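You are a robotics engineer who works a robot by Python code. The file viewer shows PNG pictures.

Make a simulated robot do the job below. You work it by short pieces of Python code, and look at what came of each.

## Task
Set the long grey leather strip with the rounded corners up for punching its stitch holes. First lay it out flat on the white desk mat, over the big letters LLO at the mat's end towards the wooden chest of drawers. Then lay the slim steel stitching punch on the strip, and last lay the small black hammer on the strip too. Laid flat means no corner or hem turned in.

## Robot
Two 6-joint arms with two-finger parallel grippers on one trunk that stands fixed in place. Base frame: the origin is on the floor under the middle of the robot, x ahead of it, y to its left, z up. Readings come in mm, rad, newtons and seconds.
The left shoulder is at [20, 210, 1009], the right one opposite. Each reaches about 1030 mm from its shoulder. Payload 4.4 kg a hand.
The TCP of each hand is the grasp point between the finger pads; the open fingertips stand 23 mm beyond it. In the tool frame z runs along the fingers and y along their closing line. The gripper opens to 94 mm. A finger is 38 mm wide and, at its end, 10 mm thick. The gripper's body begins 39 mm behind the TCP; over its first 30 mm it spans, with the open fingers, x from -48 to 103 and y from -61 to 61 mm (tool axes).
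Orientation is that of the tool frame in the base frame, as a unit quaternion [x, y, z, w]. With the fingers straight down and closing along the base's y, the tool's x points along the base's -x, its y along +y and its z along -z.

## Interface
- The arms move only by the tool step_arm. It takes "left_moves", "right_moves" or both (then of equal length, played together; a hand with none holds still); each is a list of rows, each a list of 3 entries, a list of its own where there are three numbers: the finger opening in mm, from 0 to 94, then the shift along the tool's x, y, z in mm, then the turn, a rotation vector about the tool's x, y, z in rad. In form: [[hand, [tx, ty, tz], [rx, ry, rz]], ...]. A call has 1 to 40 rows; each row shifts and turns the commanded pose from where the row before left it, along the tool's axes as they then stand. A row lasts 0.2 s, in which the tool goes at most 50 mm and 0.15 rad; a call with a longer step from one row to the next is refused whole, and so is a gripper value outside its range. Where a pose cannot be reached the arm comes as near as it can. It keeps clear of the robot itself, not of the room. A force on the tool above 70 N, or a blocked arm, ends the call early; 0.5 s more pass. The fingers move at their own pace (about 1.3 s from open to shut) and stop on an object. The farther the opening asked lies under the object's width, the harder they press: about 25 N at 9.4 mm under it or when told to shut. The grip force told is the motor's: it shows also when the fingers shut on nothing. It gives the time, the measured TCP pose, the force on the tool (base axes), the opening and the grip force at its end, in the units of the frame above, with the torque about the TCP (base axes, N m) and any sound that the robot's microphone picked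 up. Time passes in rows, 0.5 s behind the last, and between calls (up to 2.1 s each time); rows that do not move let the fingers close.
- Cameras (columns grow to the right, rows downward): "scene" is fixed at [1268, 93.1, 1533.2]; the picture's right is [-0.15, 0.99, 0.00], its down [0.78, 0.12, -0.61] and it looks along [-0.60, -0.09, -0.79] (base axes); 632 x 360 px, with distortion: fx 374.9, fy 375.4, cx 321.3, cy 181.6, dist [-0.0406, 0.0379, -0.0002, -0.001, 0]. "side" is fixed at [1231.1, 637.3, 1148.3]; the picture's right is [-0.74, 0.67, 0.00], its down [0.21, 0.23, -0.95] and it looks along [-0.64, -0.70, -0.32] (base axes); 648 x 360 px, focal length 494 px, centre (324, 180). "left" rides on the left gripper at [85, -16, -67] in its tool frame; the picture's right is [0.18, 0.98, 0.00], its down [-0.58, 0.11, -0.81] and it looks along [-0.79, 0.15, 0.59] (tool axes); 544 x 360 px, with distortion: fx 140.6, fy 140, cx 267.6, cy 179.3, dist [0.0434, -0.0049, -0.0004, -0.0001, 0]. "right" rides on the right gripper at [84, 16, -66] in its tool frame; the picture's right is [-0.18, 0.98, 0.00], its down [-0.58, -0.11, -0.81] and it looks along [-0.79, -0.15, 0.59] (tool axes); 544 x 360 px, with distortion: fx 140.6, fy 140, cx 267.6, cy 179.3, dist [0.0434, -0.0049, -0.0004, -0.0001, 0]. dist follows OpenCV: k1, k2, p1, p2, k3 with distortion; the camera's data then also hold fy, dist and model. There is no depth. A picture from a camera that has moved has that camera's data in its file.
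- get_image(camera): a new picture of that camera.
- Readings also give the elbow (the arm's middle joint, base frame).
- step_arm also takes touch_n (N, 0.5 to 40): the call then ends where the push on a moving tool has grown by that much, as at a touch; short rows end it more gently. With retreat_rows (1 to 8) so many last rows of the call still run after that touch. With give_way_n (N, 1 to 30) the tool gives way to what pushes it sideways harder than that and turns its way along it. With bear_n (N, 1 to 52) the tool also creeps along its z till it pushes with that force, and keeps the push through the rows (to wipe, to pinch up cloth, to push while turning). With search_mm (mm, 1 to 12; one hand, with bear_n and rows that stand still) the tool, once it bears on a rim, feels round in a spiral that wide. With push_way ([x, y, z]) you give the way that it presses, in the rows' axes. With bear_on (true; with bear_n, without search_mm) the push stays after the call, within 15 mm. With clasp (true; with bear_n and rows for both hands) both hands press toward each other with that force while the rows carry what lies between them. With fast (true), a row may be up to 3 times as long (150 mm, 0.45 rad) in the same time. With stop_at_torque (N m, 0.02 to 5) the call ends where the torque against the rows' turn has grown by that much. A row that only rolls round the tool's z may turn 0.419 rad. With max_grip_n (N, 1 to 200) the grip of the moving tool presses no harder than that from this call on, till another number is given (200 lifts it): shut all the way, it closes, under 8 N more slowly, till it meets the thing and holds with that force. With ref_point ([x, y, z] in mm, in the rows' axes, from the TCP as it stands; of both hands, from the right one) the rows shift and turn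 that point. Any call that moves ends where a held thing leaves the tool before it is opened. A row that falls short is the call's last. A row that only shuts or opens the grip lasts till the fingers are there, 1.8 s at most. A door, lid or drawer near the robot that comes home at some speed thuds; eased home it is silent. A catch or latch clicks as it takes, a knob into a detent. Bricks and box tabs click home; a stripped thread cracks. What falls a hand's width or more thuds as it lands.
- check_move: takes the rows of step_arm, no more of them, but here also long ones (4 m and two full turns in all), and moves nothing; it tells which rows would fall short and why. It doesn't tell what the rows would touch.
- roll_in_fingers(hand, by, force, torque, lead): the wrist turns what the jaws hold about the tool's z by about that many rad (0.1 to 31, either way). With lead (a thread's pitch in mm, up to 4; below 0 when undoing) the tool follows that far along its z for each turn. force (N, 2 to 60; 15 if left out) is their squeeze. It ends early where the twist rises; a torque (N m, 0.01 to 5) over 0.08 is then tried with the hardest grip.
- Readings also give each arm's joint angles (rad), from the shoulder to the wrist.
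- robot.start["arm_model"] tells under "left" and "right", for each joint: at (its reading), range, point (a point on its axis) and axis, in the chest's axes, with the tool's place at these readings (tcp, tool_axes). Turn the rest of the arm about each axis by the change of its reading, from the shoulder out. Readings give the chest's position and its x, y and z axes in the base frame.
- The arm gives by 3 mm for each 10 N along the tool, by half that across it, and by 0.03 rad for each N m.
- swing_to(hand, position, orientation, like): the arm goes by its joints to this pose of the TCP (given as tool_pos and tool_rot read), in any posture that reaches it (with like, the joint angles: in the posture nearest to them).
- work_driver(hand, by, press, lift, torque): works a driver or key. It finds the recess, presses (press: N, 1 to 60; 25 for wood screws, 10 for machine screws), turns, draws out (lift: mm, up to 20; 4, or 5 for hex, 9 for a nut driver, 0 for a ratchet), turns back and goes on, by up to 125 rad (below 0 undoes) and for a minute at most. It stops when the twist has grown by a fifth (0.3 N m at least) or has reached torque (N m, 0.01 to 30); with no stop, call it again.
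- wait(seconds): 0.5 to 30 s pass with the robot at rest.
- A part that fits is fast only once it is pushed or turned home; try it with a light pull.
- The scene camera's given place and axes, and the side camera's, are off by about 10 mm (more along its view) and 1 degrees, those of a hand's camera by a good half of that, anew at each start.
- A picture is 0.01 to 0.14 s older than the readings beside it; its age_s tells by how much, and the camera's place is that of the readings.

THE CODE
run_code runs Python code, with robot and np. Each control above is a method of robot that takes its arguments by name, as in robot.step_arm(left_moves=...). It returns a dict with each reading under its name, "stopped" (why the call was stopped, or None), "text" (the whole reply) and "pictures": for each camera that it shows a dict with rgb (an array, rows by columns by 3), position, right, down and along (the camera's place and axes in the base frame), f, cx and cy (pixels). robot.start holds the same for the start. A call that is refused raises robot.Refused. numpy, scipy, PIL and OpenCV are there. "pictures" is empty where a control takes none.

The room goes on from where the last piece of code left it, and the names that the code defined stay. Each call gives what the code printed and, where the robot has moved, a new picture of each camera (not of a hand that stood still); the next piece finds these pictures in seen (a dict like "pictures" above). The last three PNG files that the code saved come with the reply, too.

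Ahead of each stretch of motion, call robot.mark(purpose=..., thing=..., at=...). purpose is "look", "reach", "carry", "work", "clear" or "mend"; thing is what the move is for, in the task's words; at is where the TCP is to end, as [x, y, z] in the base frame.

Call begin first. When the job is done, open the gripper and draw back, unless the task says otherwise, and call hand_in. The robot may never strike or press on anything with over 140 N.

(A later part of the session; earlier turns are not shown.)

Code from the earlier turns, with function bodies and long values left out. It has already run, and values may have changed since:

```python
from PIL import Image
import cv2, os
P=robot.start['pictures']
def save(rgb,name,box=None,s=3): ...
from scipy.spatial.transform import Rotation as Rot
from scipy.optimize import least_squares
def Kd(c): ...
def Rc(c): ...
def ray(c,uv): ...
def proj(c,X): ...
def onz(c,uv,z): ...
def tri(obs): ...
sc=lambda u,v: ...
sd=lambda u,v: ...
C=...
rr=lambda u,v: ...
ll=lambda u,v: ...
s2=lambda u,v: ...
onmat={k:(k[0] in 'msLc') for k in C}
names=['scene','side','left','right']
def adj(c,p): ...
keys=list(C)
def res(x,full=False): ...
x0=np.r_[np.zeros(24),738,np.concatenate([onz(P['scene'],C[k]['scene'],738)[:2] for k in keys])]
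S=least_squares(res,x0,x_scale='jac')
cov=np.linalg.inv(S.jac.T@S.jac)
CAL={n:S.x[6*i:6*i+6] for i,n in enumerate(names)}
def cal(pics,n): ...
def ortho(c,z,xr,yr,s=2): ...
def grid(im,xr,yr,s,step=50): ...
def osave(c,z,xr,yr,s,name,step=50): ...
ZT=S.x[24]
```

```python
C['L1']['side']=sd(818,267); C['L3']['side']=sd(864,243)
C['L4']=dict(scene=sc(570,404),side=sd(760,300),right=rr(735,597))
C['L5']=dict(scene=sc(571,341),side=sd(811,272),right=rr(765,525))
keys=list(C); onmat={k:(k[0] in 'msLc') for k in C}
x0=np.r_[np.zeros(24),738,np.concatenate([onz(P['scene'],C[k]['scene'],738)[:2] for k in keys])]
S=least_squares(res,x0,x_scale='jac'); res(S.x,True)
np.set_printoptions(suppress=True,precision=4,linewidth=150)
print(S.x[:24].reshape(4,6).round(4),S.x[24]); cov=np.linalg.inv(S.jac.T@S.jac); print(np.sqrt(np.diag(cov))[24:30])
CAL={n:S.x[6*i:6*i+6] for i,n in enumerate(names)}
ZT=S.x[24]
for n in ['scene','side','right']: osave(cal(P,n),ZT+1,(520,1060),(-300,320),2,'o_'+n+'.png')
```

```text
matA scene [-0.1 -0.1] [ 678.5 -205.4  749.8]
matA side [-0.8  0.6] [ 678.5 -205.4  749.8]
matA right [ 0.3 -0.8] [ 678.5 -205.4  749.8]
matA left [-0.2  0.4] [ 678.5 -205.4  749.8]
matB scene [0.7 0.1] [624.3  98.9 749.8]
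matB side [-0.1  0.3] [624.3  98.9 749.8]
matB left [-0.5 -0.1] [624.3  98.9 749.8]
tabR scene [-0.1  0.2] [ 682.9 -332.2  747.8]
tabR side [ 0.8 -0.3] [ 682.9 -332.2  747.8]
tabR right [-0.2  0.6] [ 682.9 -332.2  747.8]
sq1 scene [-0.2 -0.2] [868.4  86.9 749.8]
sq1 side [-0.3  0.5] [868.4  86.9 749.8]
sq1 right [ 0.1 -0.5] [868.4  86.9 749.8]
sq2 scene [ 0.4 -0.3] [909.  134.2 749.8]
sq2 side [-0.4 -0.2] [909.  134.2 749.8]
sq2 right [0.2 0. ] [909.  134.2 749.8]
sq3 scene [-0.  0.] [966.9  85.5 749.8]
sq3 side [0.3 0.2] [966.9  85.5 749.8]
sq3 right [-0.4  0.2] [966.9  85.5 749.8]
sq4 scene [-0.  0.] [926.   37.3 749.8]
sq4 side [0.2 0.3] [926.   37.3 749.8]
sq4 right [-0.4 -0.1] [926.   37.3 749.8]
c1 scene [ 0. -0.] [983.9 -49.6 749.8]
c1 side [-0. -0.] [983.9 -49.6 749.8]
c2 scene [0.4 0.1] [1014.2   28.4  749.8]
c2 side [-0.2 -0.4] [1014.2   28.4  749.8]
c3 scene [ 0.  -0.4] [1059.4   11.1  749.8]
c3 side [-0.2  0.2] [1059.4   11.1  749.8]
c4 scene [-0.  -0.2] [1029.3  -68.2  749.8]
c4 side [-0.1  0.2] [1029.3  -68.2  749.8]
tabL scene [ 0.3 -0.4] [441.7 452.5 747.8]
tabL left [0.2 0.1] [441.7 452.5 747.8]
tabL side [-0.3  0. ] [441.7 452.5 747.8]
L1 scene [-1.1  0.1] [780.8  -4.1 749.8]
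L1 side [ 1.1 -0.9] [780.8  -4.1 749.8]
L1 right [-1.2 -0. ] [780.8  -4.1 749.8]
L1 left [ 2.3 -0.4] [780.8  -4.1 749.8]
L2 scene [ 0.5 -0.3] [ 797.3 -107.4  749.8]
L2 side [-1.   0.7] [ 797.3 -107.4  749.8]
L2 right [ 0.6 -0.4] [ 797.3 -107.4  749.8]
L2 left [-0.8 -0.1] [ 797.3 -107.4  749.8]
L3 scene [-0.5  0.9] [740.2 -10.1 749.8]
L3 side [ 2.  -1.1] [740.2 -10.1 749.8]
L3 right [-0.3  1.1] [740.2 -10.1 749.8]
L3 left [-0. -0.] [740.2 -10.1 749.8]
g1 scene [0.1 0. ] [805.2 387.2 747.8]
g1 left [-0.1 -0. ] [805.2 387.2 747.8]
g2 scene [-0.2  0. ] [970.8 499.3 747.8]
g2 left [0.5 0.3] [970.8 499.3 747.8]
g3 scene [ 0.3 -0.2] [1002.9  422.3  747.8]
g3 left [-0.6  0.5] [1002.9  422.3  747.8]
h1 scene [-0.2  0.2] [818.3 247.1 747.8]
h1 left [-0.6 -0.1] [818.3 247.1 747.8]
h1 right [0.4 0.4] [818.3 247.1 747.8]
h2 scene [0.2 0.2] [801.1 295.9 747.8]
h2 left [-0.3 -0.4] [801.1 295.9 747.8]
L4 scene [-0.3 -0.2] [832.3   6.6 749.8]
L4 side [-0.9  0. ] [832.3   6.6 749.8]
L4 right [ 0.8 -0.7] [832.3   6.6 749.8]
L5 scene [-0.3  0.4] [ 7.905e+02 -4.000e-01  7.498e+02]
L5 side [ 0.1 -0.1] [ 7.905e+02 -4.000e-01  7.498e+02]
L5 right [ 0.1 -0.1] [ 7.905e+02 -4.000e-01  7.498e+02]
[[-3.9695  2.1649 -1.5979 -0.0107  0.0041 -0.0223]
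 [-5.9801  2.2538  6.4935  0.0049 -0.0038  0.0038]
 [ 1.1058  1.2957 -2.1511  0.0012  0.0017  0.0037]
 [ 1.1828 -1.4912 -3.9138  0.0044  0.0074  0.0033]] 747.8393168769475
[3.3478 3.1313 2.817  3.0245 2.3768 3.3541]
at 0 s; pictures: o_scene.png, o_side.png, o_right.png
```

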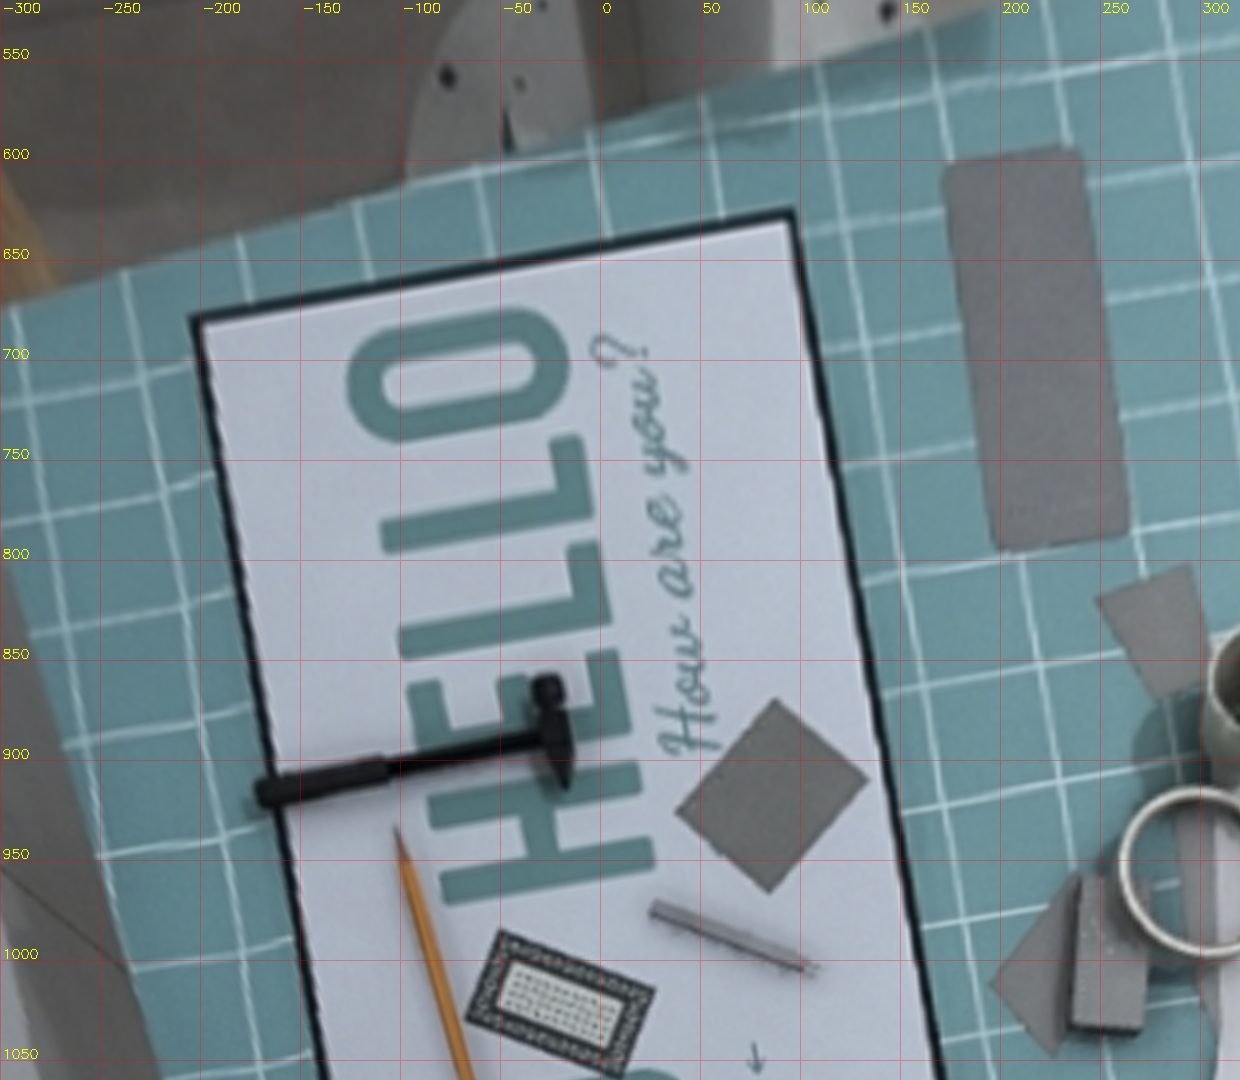

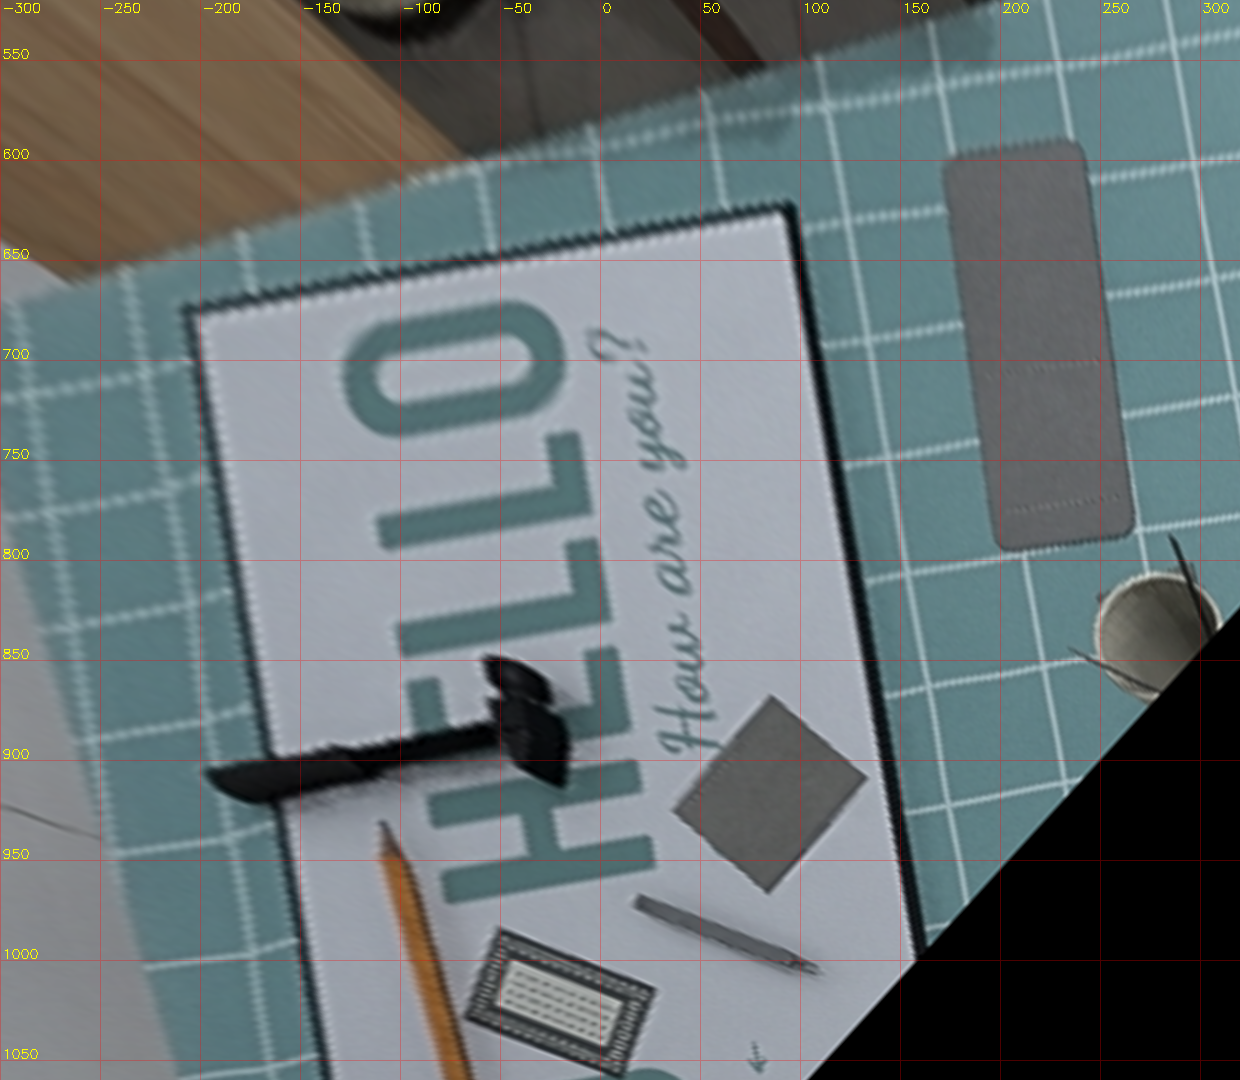

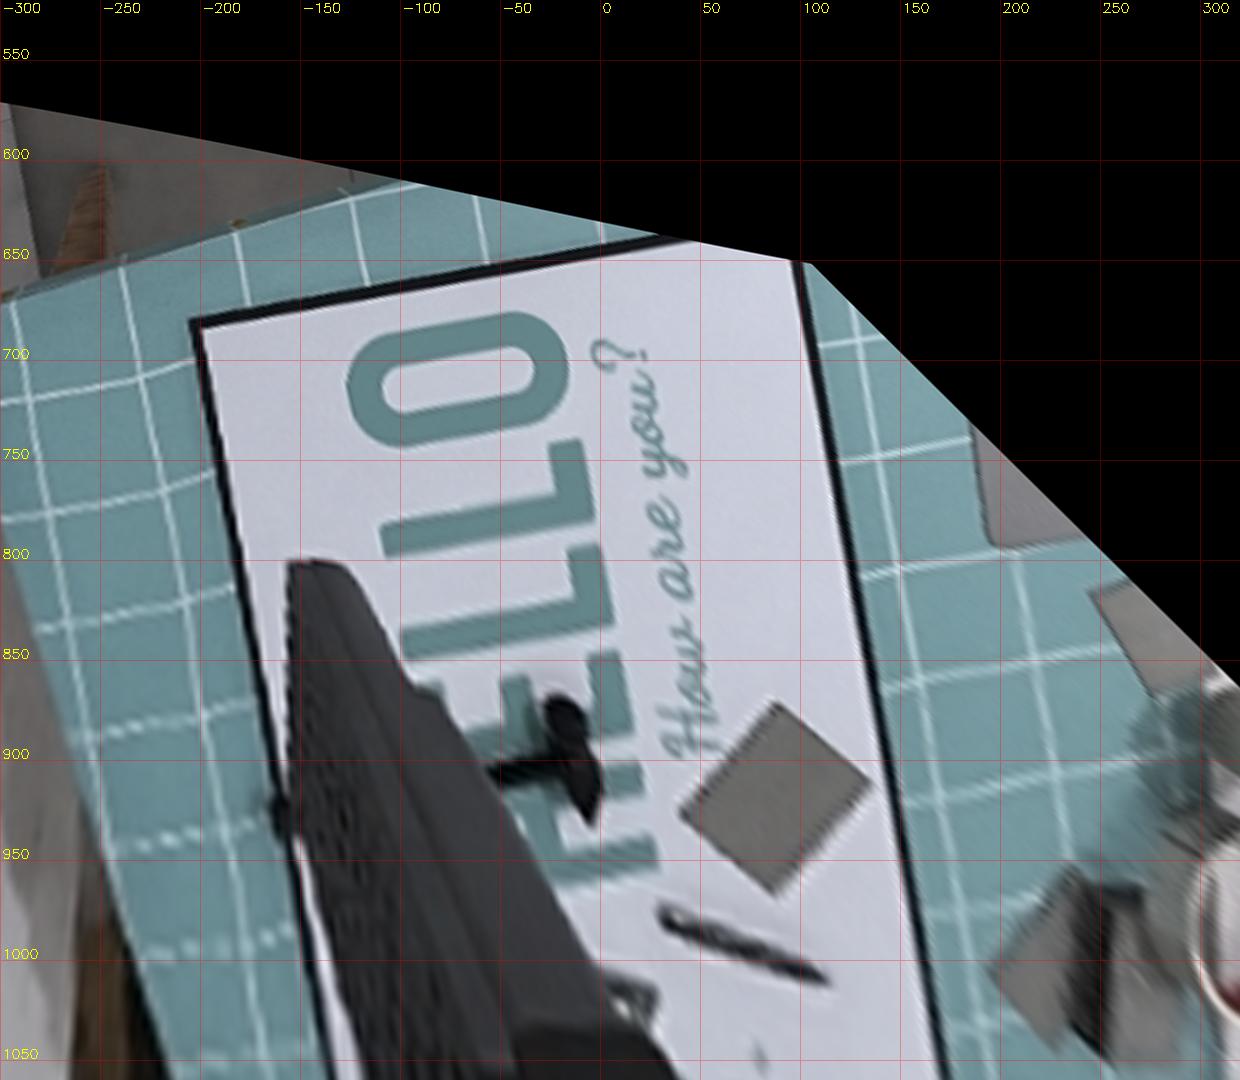

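```python
def grab(n,k=4):
    ims=[robot.get_image(camera=n)['pictures'][n] for _ in range(k)]
    c=dict(ims[-1]); c['rgb']=np.mean([i['rgb'] for i in ims],0); return adj(c,CAL[n])
A0={n:grab(n,5) for n in ['scene','side']}
save(A0['side']['rgb'],'a.png',(335,250,475,360),9)
save(A0['scene']['rgb'],'b.png',(220,225,380,335),9)
save(A0['side']['rgb'],'c.png',(130,230,280,355),9)
print('cup',tri([(A0['scene'],np.array(sc(1125,532))),(A0['side'],np.array(sd(1115,535)))]))
print('stick',tri([(A0['scene'],np.array(sc(1175,482))),(A0['side'],np.array(sd(1201,495)))]))
```

```text
cup (array([884.2771, 319.5773, 796.1567]), [array([ 0.1, -0.1]), array([-0.2,  0.2])])
stick (array([861.0213, 341.2072, 814.4546]), [array([-0.2,  0.3]), array([ 0.5, -0.4])])
at 0 s; pictures: a.png, b.png, c.png
```

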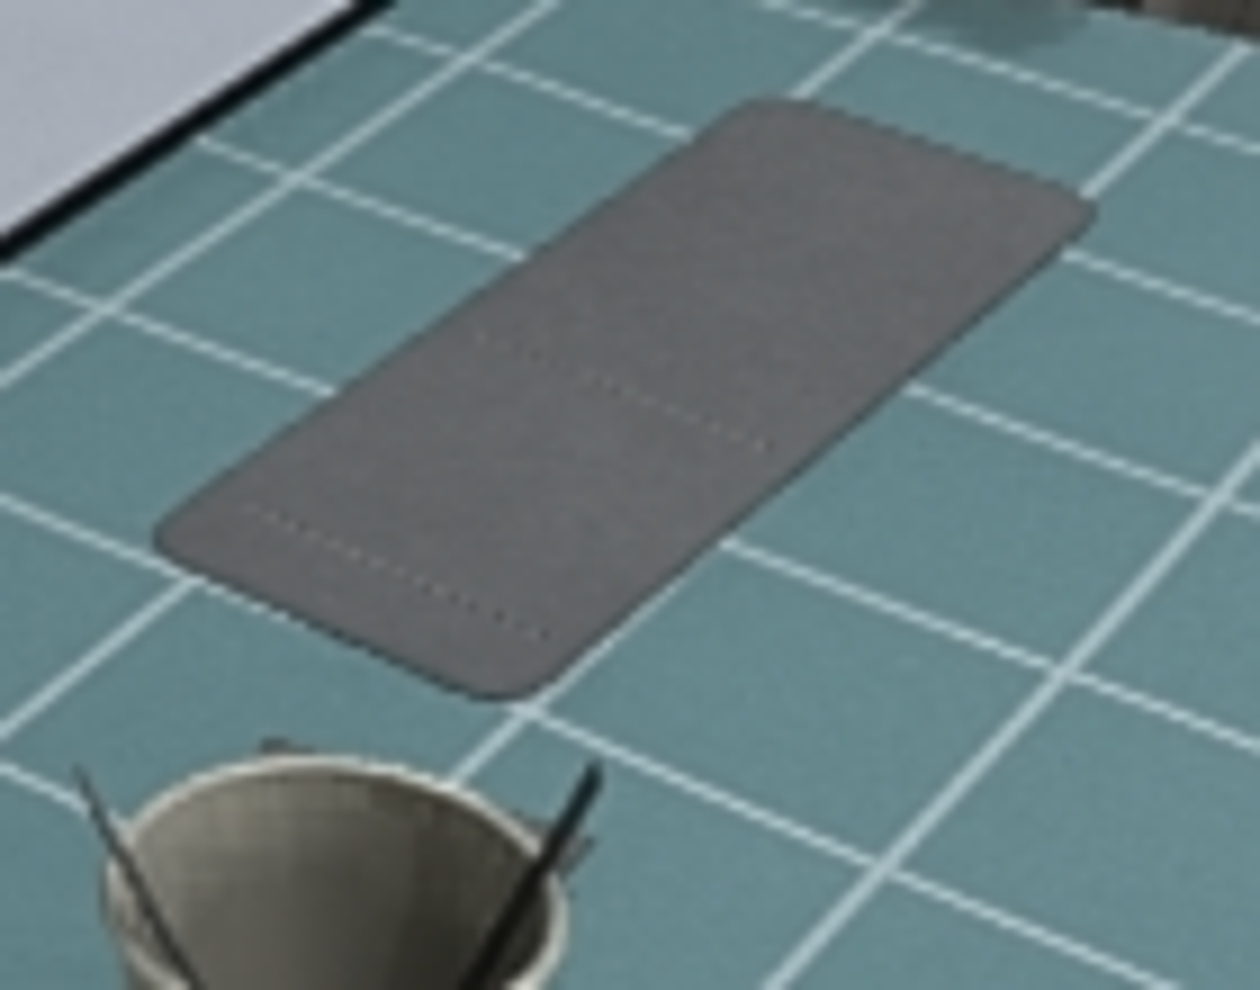

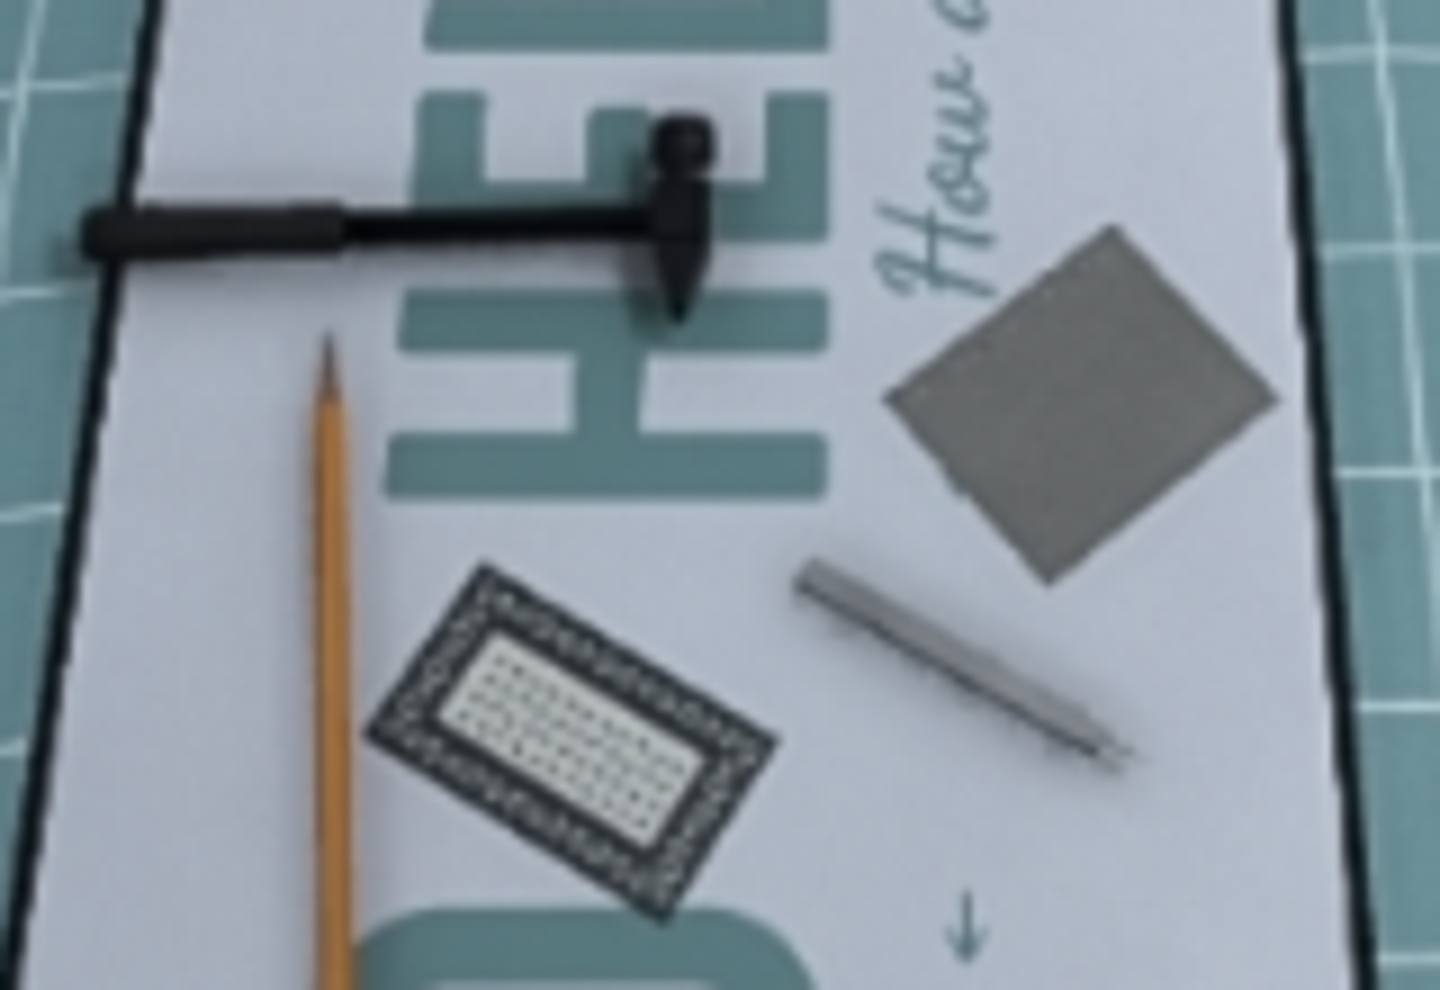

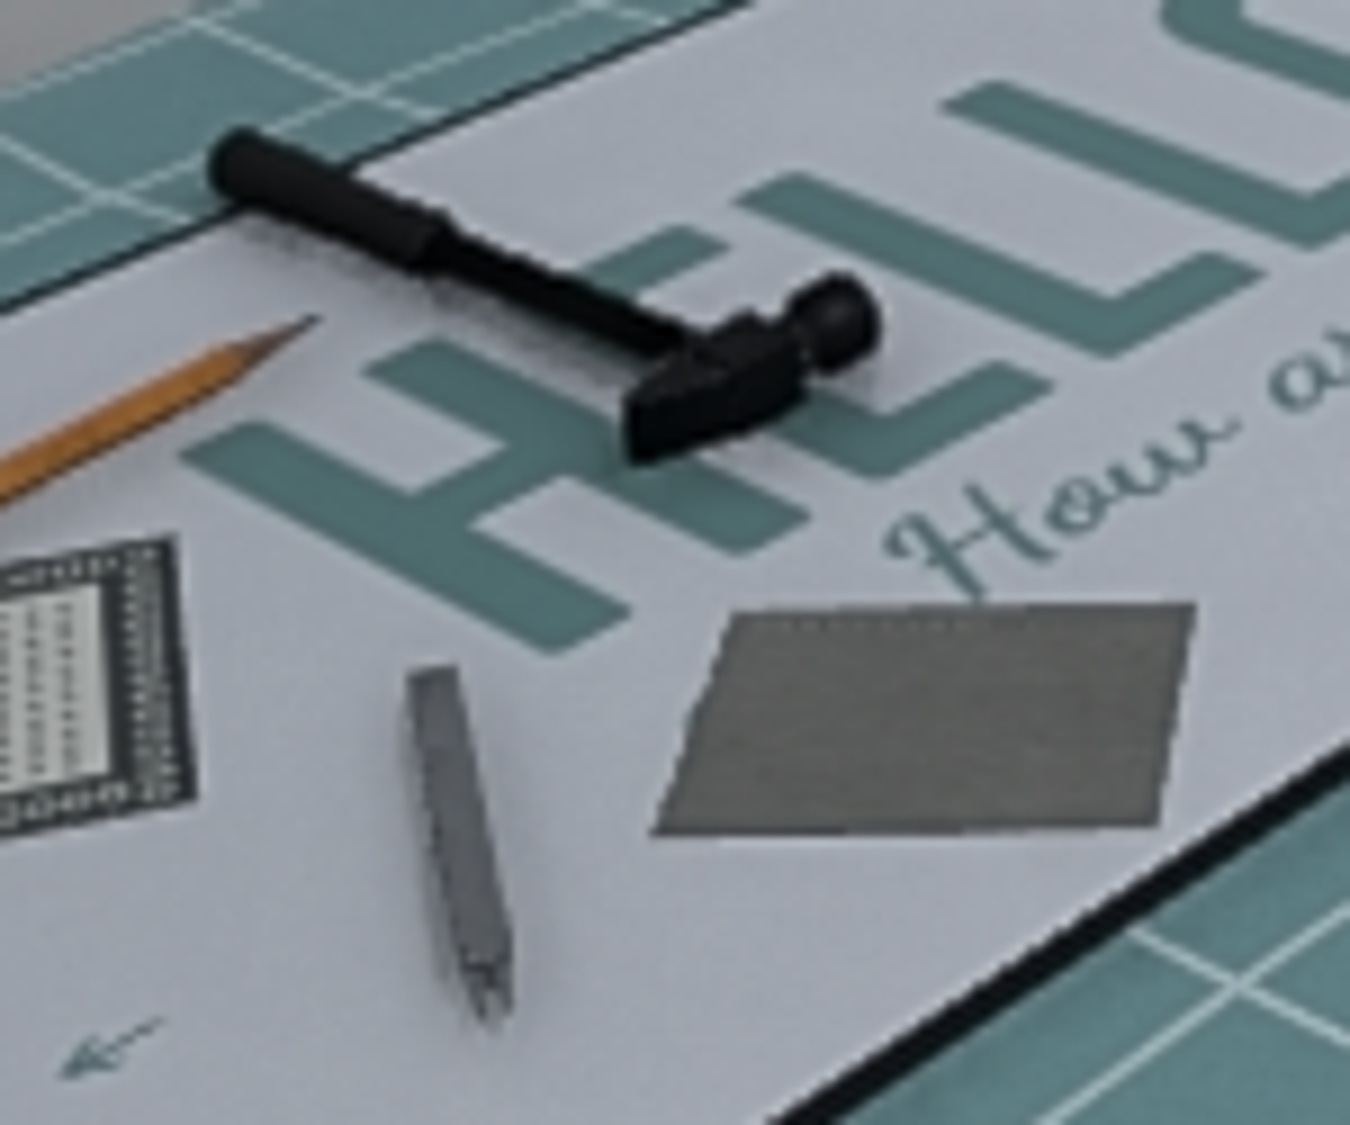

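```python
save(A0['side']['rgb'],'a.png',(450,0,600,145),7)
save(A0['side']['rgb'],'b.png',(195,0,315,130),8)
save(A0['scene']['rgb'],'c.png',(150,0,520,120),4)
AM=robot.start['arm_model']; CH=np.array(robot.start['chest position'])
def fk(h,q,pts=False):
    m=AM[h];R=np.eye(3);t=np.zeros(3);out=[]
    for i in range(7):
        a=np.array(m['axis'][i]);p=np.array(m['point'][i]); out.append(R@p+t+CH)
        if np.linalg.norm(a)<.5: continue
        Ri=Rot.from_rotvec(a/np.linalg.norm(a)*(q[i]-m['at'][i])).as_matrix()
        t=t+R@(p-Ri@p);R=R@Ri
    r=(R@np.array(m['tcp'])+t+CH,R@np.array(m['tool_axes']).T)
    return r+(out,) if pts else r
idx=[0,1,3,4,5,6]
def ik(h,p,R,q0):
    rg=np.array(AM[h]['range'])[idx]
    def f(x):
        q=np.zeros(7);q[idx]=x;pp,RR=fk(h,q)
        return np.r_[pp-p,300*Rot.from_matrix(R.T@RR).as_rotvec()]
    s=least_squares(f,np.clip(np.array(q0)[idx],rg[:,0]+1e-4,rg[:,1]-1e-4),bounds=(rg[:,0],rg[:,1]))
    q=np.zeros(7);q[idx]=s.x;return q,np.linalg.norm(s.fun)
for e in [0.035,.1,.2,.3,.4,.5,.6,.7]:
    q=np.array(AM['left']['at']);q[3]=e;o=fk('left',q,True)[2];print(e,np.linalg.norm(o[5]-o[1]))
b=lambda u,v:np.array((u/9+220-.5,v/9+225-.5)); c_=lambda u,v:np.array((u/9+130-.5,v/9+230-.5))
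for nm,p1,p2 in [('punch butt top',(806,568),(432,670)),('punch tip',(1128,763),(496,1018)),('ball',(683,143),(835,320)),('peen top',(679,312),(628,400)),('handle end',(92,235),(236,163)),('grip start',(343,226),(432,243)),('pencil tip',(330,332),(320,317))]:
    print(nm,*tri([(A0['scene'],b(*p1)),(A0['side'],c_(*p2))]))
```

```text
0.035 842.9322685237736
0.1 845.8565238721999
0.2 848.6404763612188
0.3 849.3397171449335
0.4 847.9524083943103
0.5 844.4821966925701
0.6 838.9382087760074
0.7 831.3350411346826
punch butt top [974.1411  26.8011 754.3659] [array([ 0. , -0.1]), array([-0.1,  0.1])]
punch tip [1005.6367  108.8989  749.0026] [array([ 0. , -0.1]), array([-0.2,  0.1])]
ball [869.4589 -24.709  758.8088] [array([ 0.1, -0.3]), array([-0.3,  0.2])]
peen top [916.9906 -15.2454 763.4548] [array([ 0.3, -0.7]), array([-0.9,  0.6])]
handle end [ 919.9443 -166.9127  756.2524] [array([ 0.1, -0.2]), array([-0.3,  0.2])]
grip start [ 908.1469 -104.686   758.3235] [array([-0. ,  0.1]), array([ 0.1, -0.1])]
pencil tip [ 933.4527 -101.5709  752.4743] [array([ 0.1, -0.2]), array([-0.3,  0.2])]
at 0 s; pictures: a.png, b.png, c.png
```

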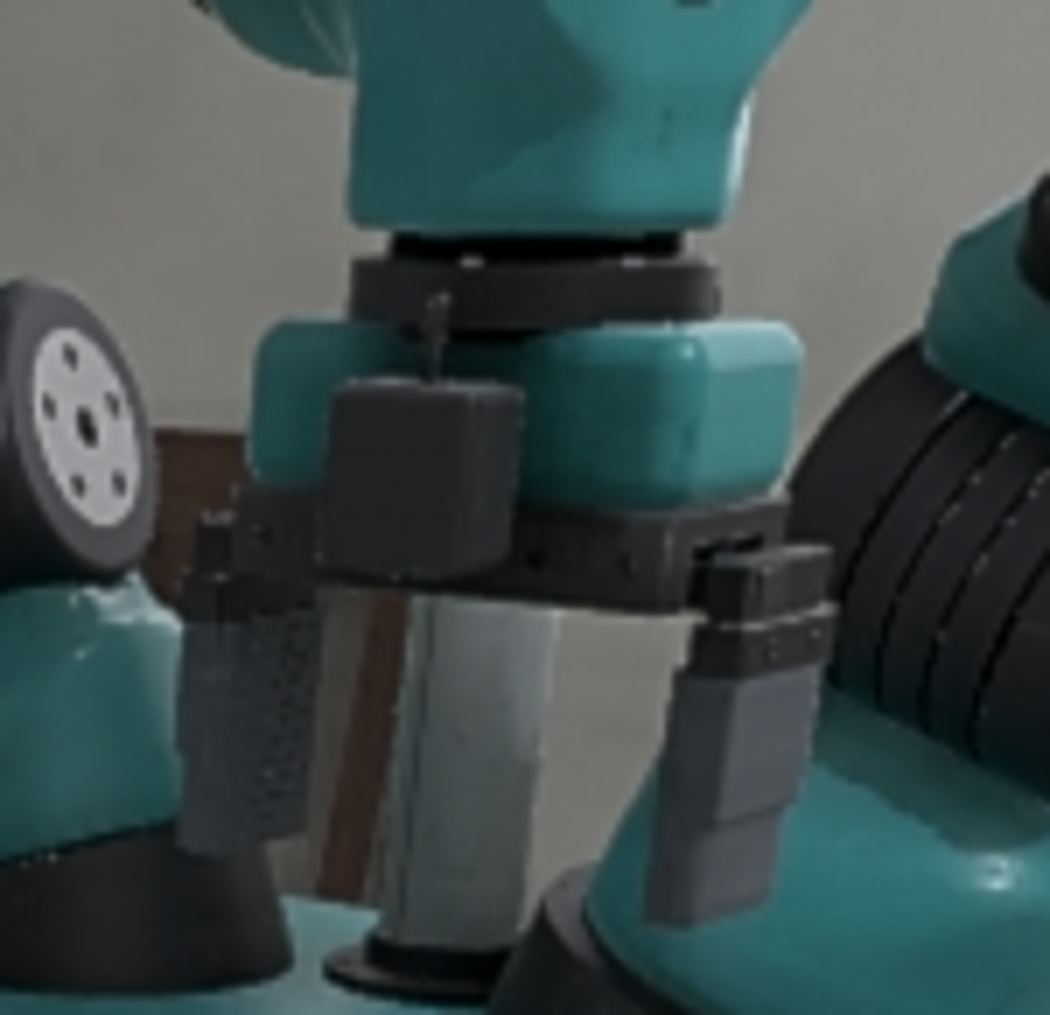

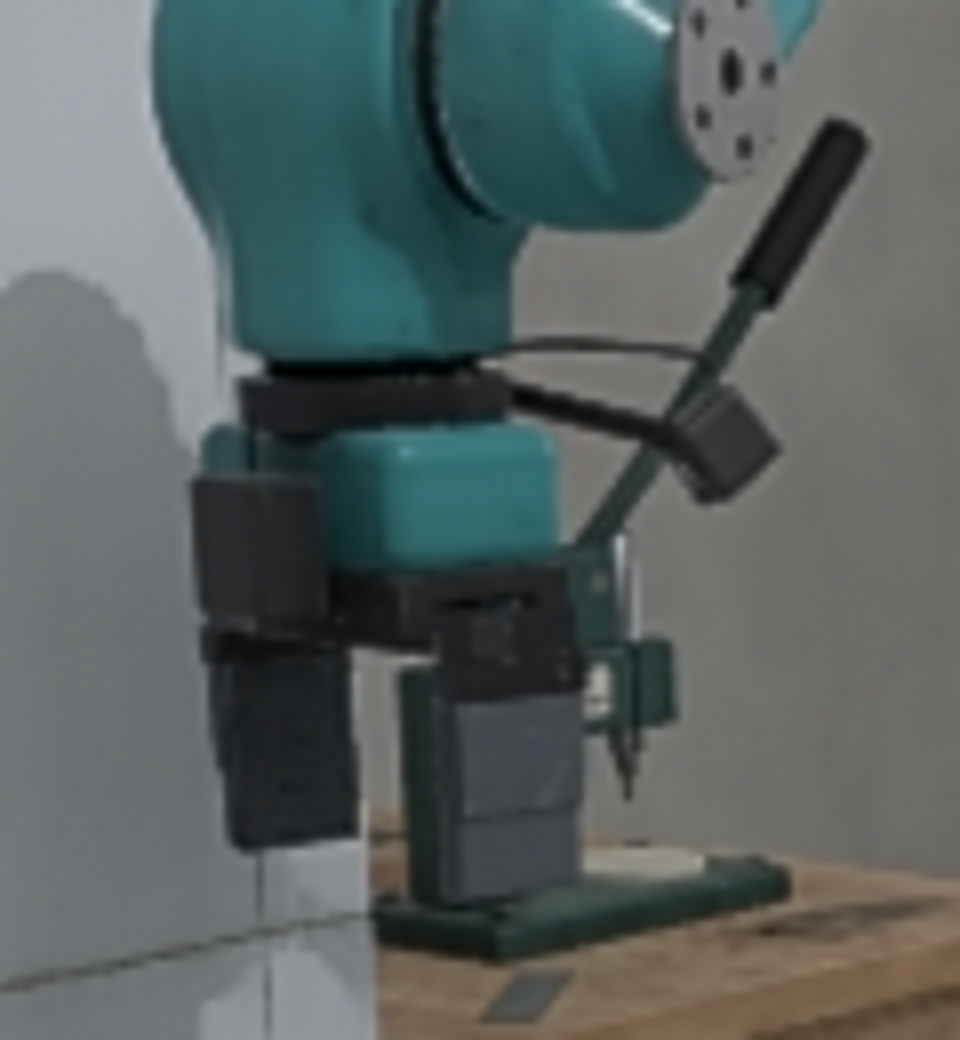

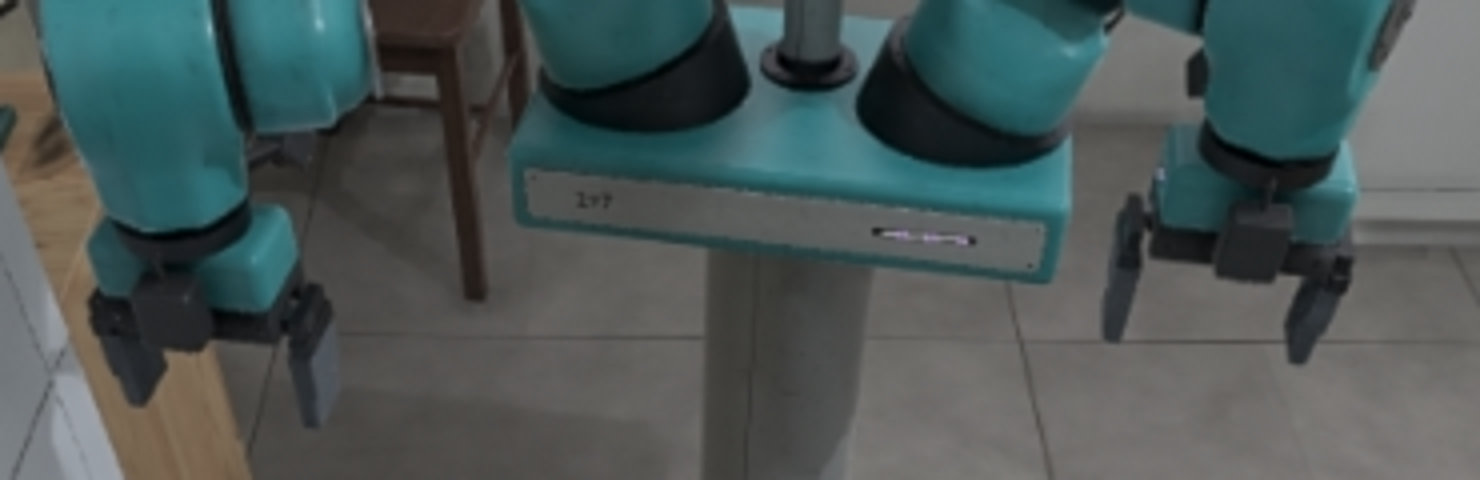

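```python
from scipy.spatial.transform import Slerp
from scipy.interpolate import PchipInterpolator
D=np.radians
def hv(a): return np.array([np.cos(D(a)),np.sin(D(a)),0])
def Rdown(xh,tilt=0,th=0):
    # tool x at heading xh; then lean so fingers point towards heading th by tilt
    x=hv(xh);z=np.array([0,0,-1.]);R=np.c_[x,np.cross(z,x),z]
    return Rot.from_rotvec(np.cross(z,hv(th))*D(tilt)).as_matrix()@R
ST=dict(robot.start)
def pose(h): return np.array(ST[h+'_tool_pos'],float),Rot.from_quat(ST[h+'_tool_rot']).as_matrix()
def torows(p,R,seq):
    rows=[]
    for w,p2,R2 in seq:
        rows.append([float(w),[float(v) for v in R.T@(p2-p)],[float(v) for v in Rot.from_matrix(R.T@R2).as_rotvec()]]);p,R=p2,R2
    return rows
def path(p,R,wps,v=38,om=.125,ease=True):
    # wps: (width,pos,R); smooth curve through them
    ps=np.array([p]+[w[1] for w in wps],float);Rs=Rot.from_matrix([R]+[w[2] for w in wps])
    d=[max(np.linalg.norm(ps[i+1]-ps[i])/v,(Rs[i].inv()*Rs[i+1]).magnitude()/om,1e-3) for i in range(len(wps))]
    t=np.r_[0,np.cumsum(d)];f=PchipInterpolator(t,ps);s=Slerp(t,Rs)
    tt=np.linspace(0,t[-1],600);pp=f(tt);rr_=s(tt)
    c=np.r_[0,np.cumsum(np.maximum(np.linalg.norm(np.diff(pp,axis=0),axis=1)/v,(rr_[:-1].inv()*rr_[1:]).magnitude()/om))]
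    n=int(np.ceil(c[-1]+(1 if ease else 0)));wt=np.ones(n)
    if ease and n>2: wt[0]=wt[-1]=.5
    u=np.interp(np.cumsum(wt)/wt.sum()*c[-1],c,tt)
    return [(wps[min(np.searchsorted(t,x-1e-9)-1,len(wps)-1)][0],f(x),s(min(x,t[-1])).as_matrix()) for x in u]
def show(r,h):
    print('stopped',r['stopped'],'| pos',r[h+'_tool_pos'],'rot',r[h+'_tool_rot'],'F',r[h+'_ft_force'],'T',r[h+'_ft_torque'],'w',r[h+'_width'],'g',r[h+'_gripper_force'],'q',r[h+'_joint angles'])
def run(h,rows,**k):
    r=robot.step_arm(**{h+'_moves':rows},**k);ST.update(r);show(r,h)
    for l in r['text'].split('\n'):
        if not l.startswith(('left_','right_','chest','clock')): print('  >',l)
    return r
def go(h,wps,v=38,om=.125,ease=True,**k):
    p,R=pose(h);return run(h,torows(p,R,path(p,R,wps,v,om,ease)),**k)
def chk(h,wps):
    p,R=pose(h);print(robot.check_move(**{h+'_moves':torows(p,R,[(w,np.array(a,float),b) for w,a,b in wps])})['text'])
W=[(40,[764,228,830],Rdown(98)),(40,[764,228,772],Rdown(98)),(0,[680,215,960],Rdown(98)),(0,[670,-78,960],Rdown(100)),(0,[810,-52,775],Rdown(100)),(40,[820,-50,775],Rdown(100)),(40,[826,-48,775],Rdown(100)),(40,[830,-48,775],Rdown(100))]
chk('left',W)
q=ST['left_joint angles']
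for w,p,R in W:
    q,e=ik('left',np.array(p),R,q);print(q,round(e,1))
for hd in [-21,-9,10,20,30]:
  for tl in [48,52,56,60]:
    R=Rdown(hd,tl,hd);tcp=np.array([989,65,752])-R@np.array([-18,0,23])
    qq,e=ik('left',tcp,R,[q[0],q[1],0,.7,q[4],.5,-2.4]);print(hd,tl,tcp.round(),np.linalg.norm(tcp-177*R[:,2]-[20,209.6,1009]).round(1),qq,round(e,1))
```

```text
left hand would fall short: row 4, 8 (row 4: the arm would meet the other arm; short by 3.0 mm and 0.0 rad; no clear posture reaches the last pose from here; it does with the tool turned by [0.087, -0.524, 0.0] rad about the base axes)
[-0.0608  1.0307  0.      1.292  -0.4546  0.8938 -1.0695] 0.0
[-0.0326  1.1082  0.      1.2868 -0.4877  0.8204 -1.0495] 0.0
[-0.1551  0.7213  0.      1.6027 -0.439   0.9224 -0.99  ] 0.0
[-0.5414  0.964   0.      1.3767 -0.3531  1.0157 -0.6351] 0.0
[-0.359   1.4935  0.      0.6283 -0.356   1.171  -0.8726] 0.0
[-0.353   1.5567  0.      0.4782 -0.3458  1.2508 -0.9098] 0.0
[-0.3487  1.6505  0.      0.2611 -0.3355  1.3653 -0.9562] 0.2
[-0.3474  1.6499  0.      0.2613 -0.3367  1.3598 -0.9573] 3.5
-21 48 [984.  67. 781.] 854.0 [-0.1456  1.4939  0.      0.6496 -0.5454  0.2287 -3.002 ] 21.3
-21 52 [982.  68. 780.] 845.8 [-0.0422  1.4608  0.      0.8217 -1.7044 -0.0256 -1.9066] 11.5
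-21 56 [981.  68. 780.] 838.5 [-0.0708  1.4859  0.      0.7728 -1.2846 -0.0338 -2.3068] 0.0
-21 60 [979.  69. 779.] 832.3 [-0.1064  1.4903  0.      0.7367 -0.676  -0.0537 -2.8924] 0.0
-9 48 [984.  66. 781.] 850.3 [-0.1607  1.6285  0.      0.3673 -0.6385  0.4073 -2.7961] 0.0
-9 52 [982.  66. 780.] 841.8 [-0.0897  1.5012  0.      0.7473 -1.5542  0.1653 -1.9018] 0.0
-9 56 [980.  66. 780.] 834.2 [-0.0293  1.4906  0.      0.7648 -2.2446  0.1204 -1.2528] 0.0
-9 60 [978.  67. 779.] 827.7 [ 0.0027  1.4965  0.      0.7167 -2.742   0.1078 -0.7788] 0.0
10 48 [984.  64. 781.] 858.3 [-0.1769  1.6607  0.      0.39   -1.1505  0.5434 -2.0852] 3.4
10 52 [982.  64. 780.] 850.5 [-0.1455  1.5817  0.      0.6086 -1.5364  0.4654 -1.699 ] 0.0
10 56 [980.  63. 780.] 843.6 [-0.1179  1.5479  0.      0.7091 -1.8512  0.4531 -1.4013] 0.0
10 60 [978.  63. 779.] 837.7 [-0.0971  1.5361  0.      0.7539 -2.0891  0.4706 -1.1839] 0.0
20 48 [984.  63. 781.] 869.1 [-0.1908  1.673   0.      0.387  -1.2613  0.6593 -1.8649] 12.7
20 52 [982.  63. 780.] 862.2 [-0.1832  1.6883  0.      0.3871 -1.3858  0.6398 -1.7612] 5.9
20 56 [981.  62. 780.] 856.1 [-0.1741  1.7054  0.      0.3831 -1.517   0.6272 -1.6521] 0.0
20 60 [979.  61. 779.] 850.9 [-0.1484  1.6267  0.      0.5859 -1.8257  0.6234 -1.3396] 0.0
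30 48 [985.  62. 781.] 883.8 [-0.2056  1.6815  0.      0.3845 -1.3149  0.7785 -1.6981] 25.6
30 52 [983.  61. 780.] 878.0 [-0.2007  1.6964  0.      0.3844 -1.4224  0.7717 -1.6153] 20.2
30 56 [981.  60. 780.] 873.1 [-0.1947  1.7124  0.      0.3818 -1.5319  0.7704 -1.5314] 15.6
30 60 [980.  60. 779.] 868.9 [-0.1877  1.7292  0.      0.3771 -1.6422  0.7745 -1.4476] 11.8
at 0 s; pictures: scene, side
```

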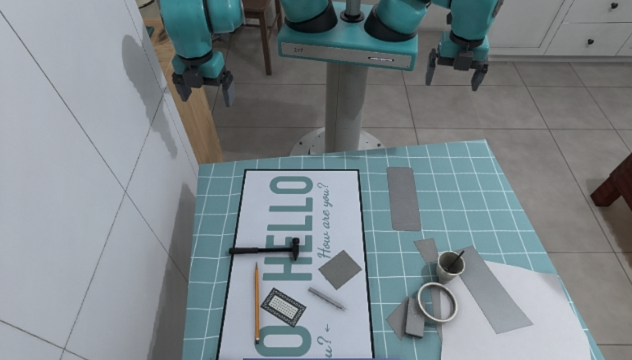

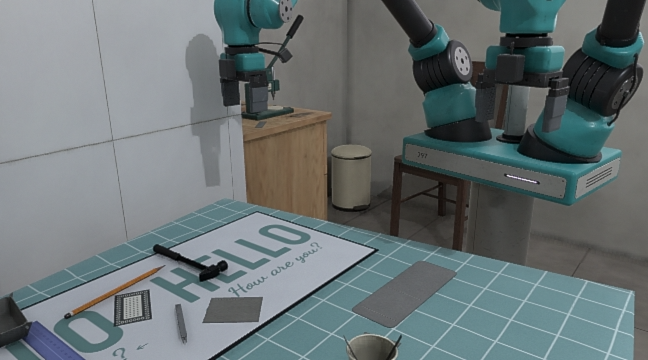

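```python
for y0 in [-78,-72,-66]:
    W=[(40,[764,228,772],Rdown(98)),(0,[670,215,945],Rdown(98)),(0,[660,y0,945],Rdown(100)),(0,[665,y0,922],Rdown(100)),(0,[700,y0+6,895],Rdown(100)),(0,[750,y0+15,850],Rdown(100)),(0,[808,-52,790],Rdown(100))]
    chk('left',W)
```

```text
every row is in reach
every row is in reach
every row is in reach
at 0 s; pictures: scene, side
```

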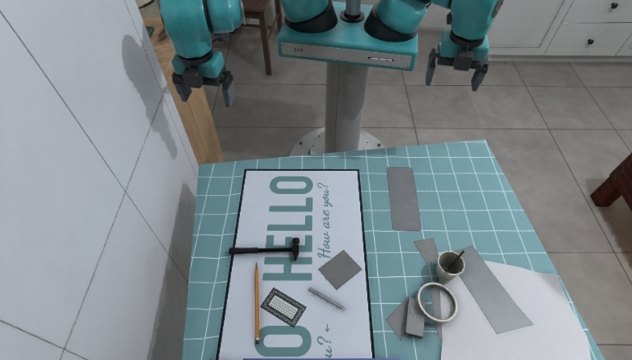

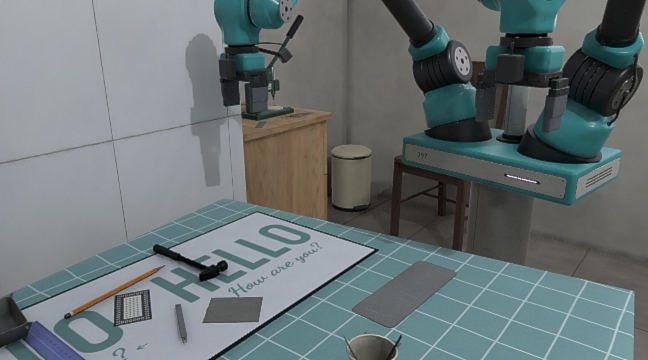

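```python
robot.mark(purpose='reach',thing='long grey leather strip with the rounded corners',at=[762,228,772])
r=go('left',[(40,[745,232,870],Rdown(98)),(40,[762,228,812],Rdown(98))])
A1={n:grab(n,3) for n in ['scene','side','left']}; S1=dict(ST)
osave(A1['left'],ZT+1,(560,900),(80,340),3,'a.png')
save(A1['side']['rgb'],'b.png',(300,170,500,360),5)
save(A1['scene']['rgb'],'c.png',(350,110,490,260),7)
```

```text
stopped None | pos [762.0, 227.4, 812.0] rot [0.657, 0.754, 0.002, 0.0] F [0.1, -0.3, -1.2] T [-0.02, -0.03, 0.03] w 40.2 g 0.1 q [-0.052, 1.051, 0.0, 1.304, -0.469, 0.864, -1.056]
  > left joints allow a turn about the tool's z of: [1.92, -4.014]
at 4 s; pictures: scene, left, side, a.png, b.png, c.png
```

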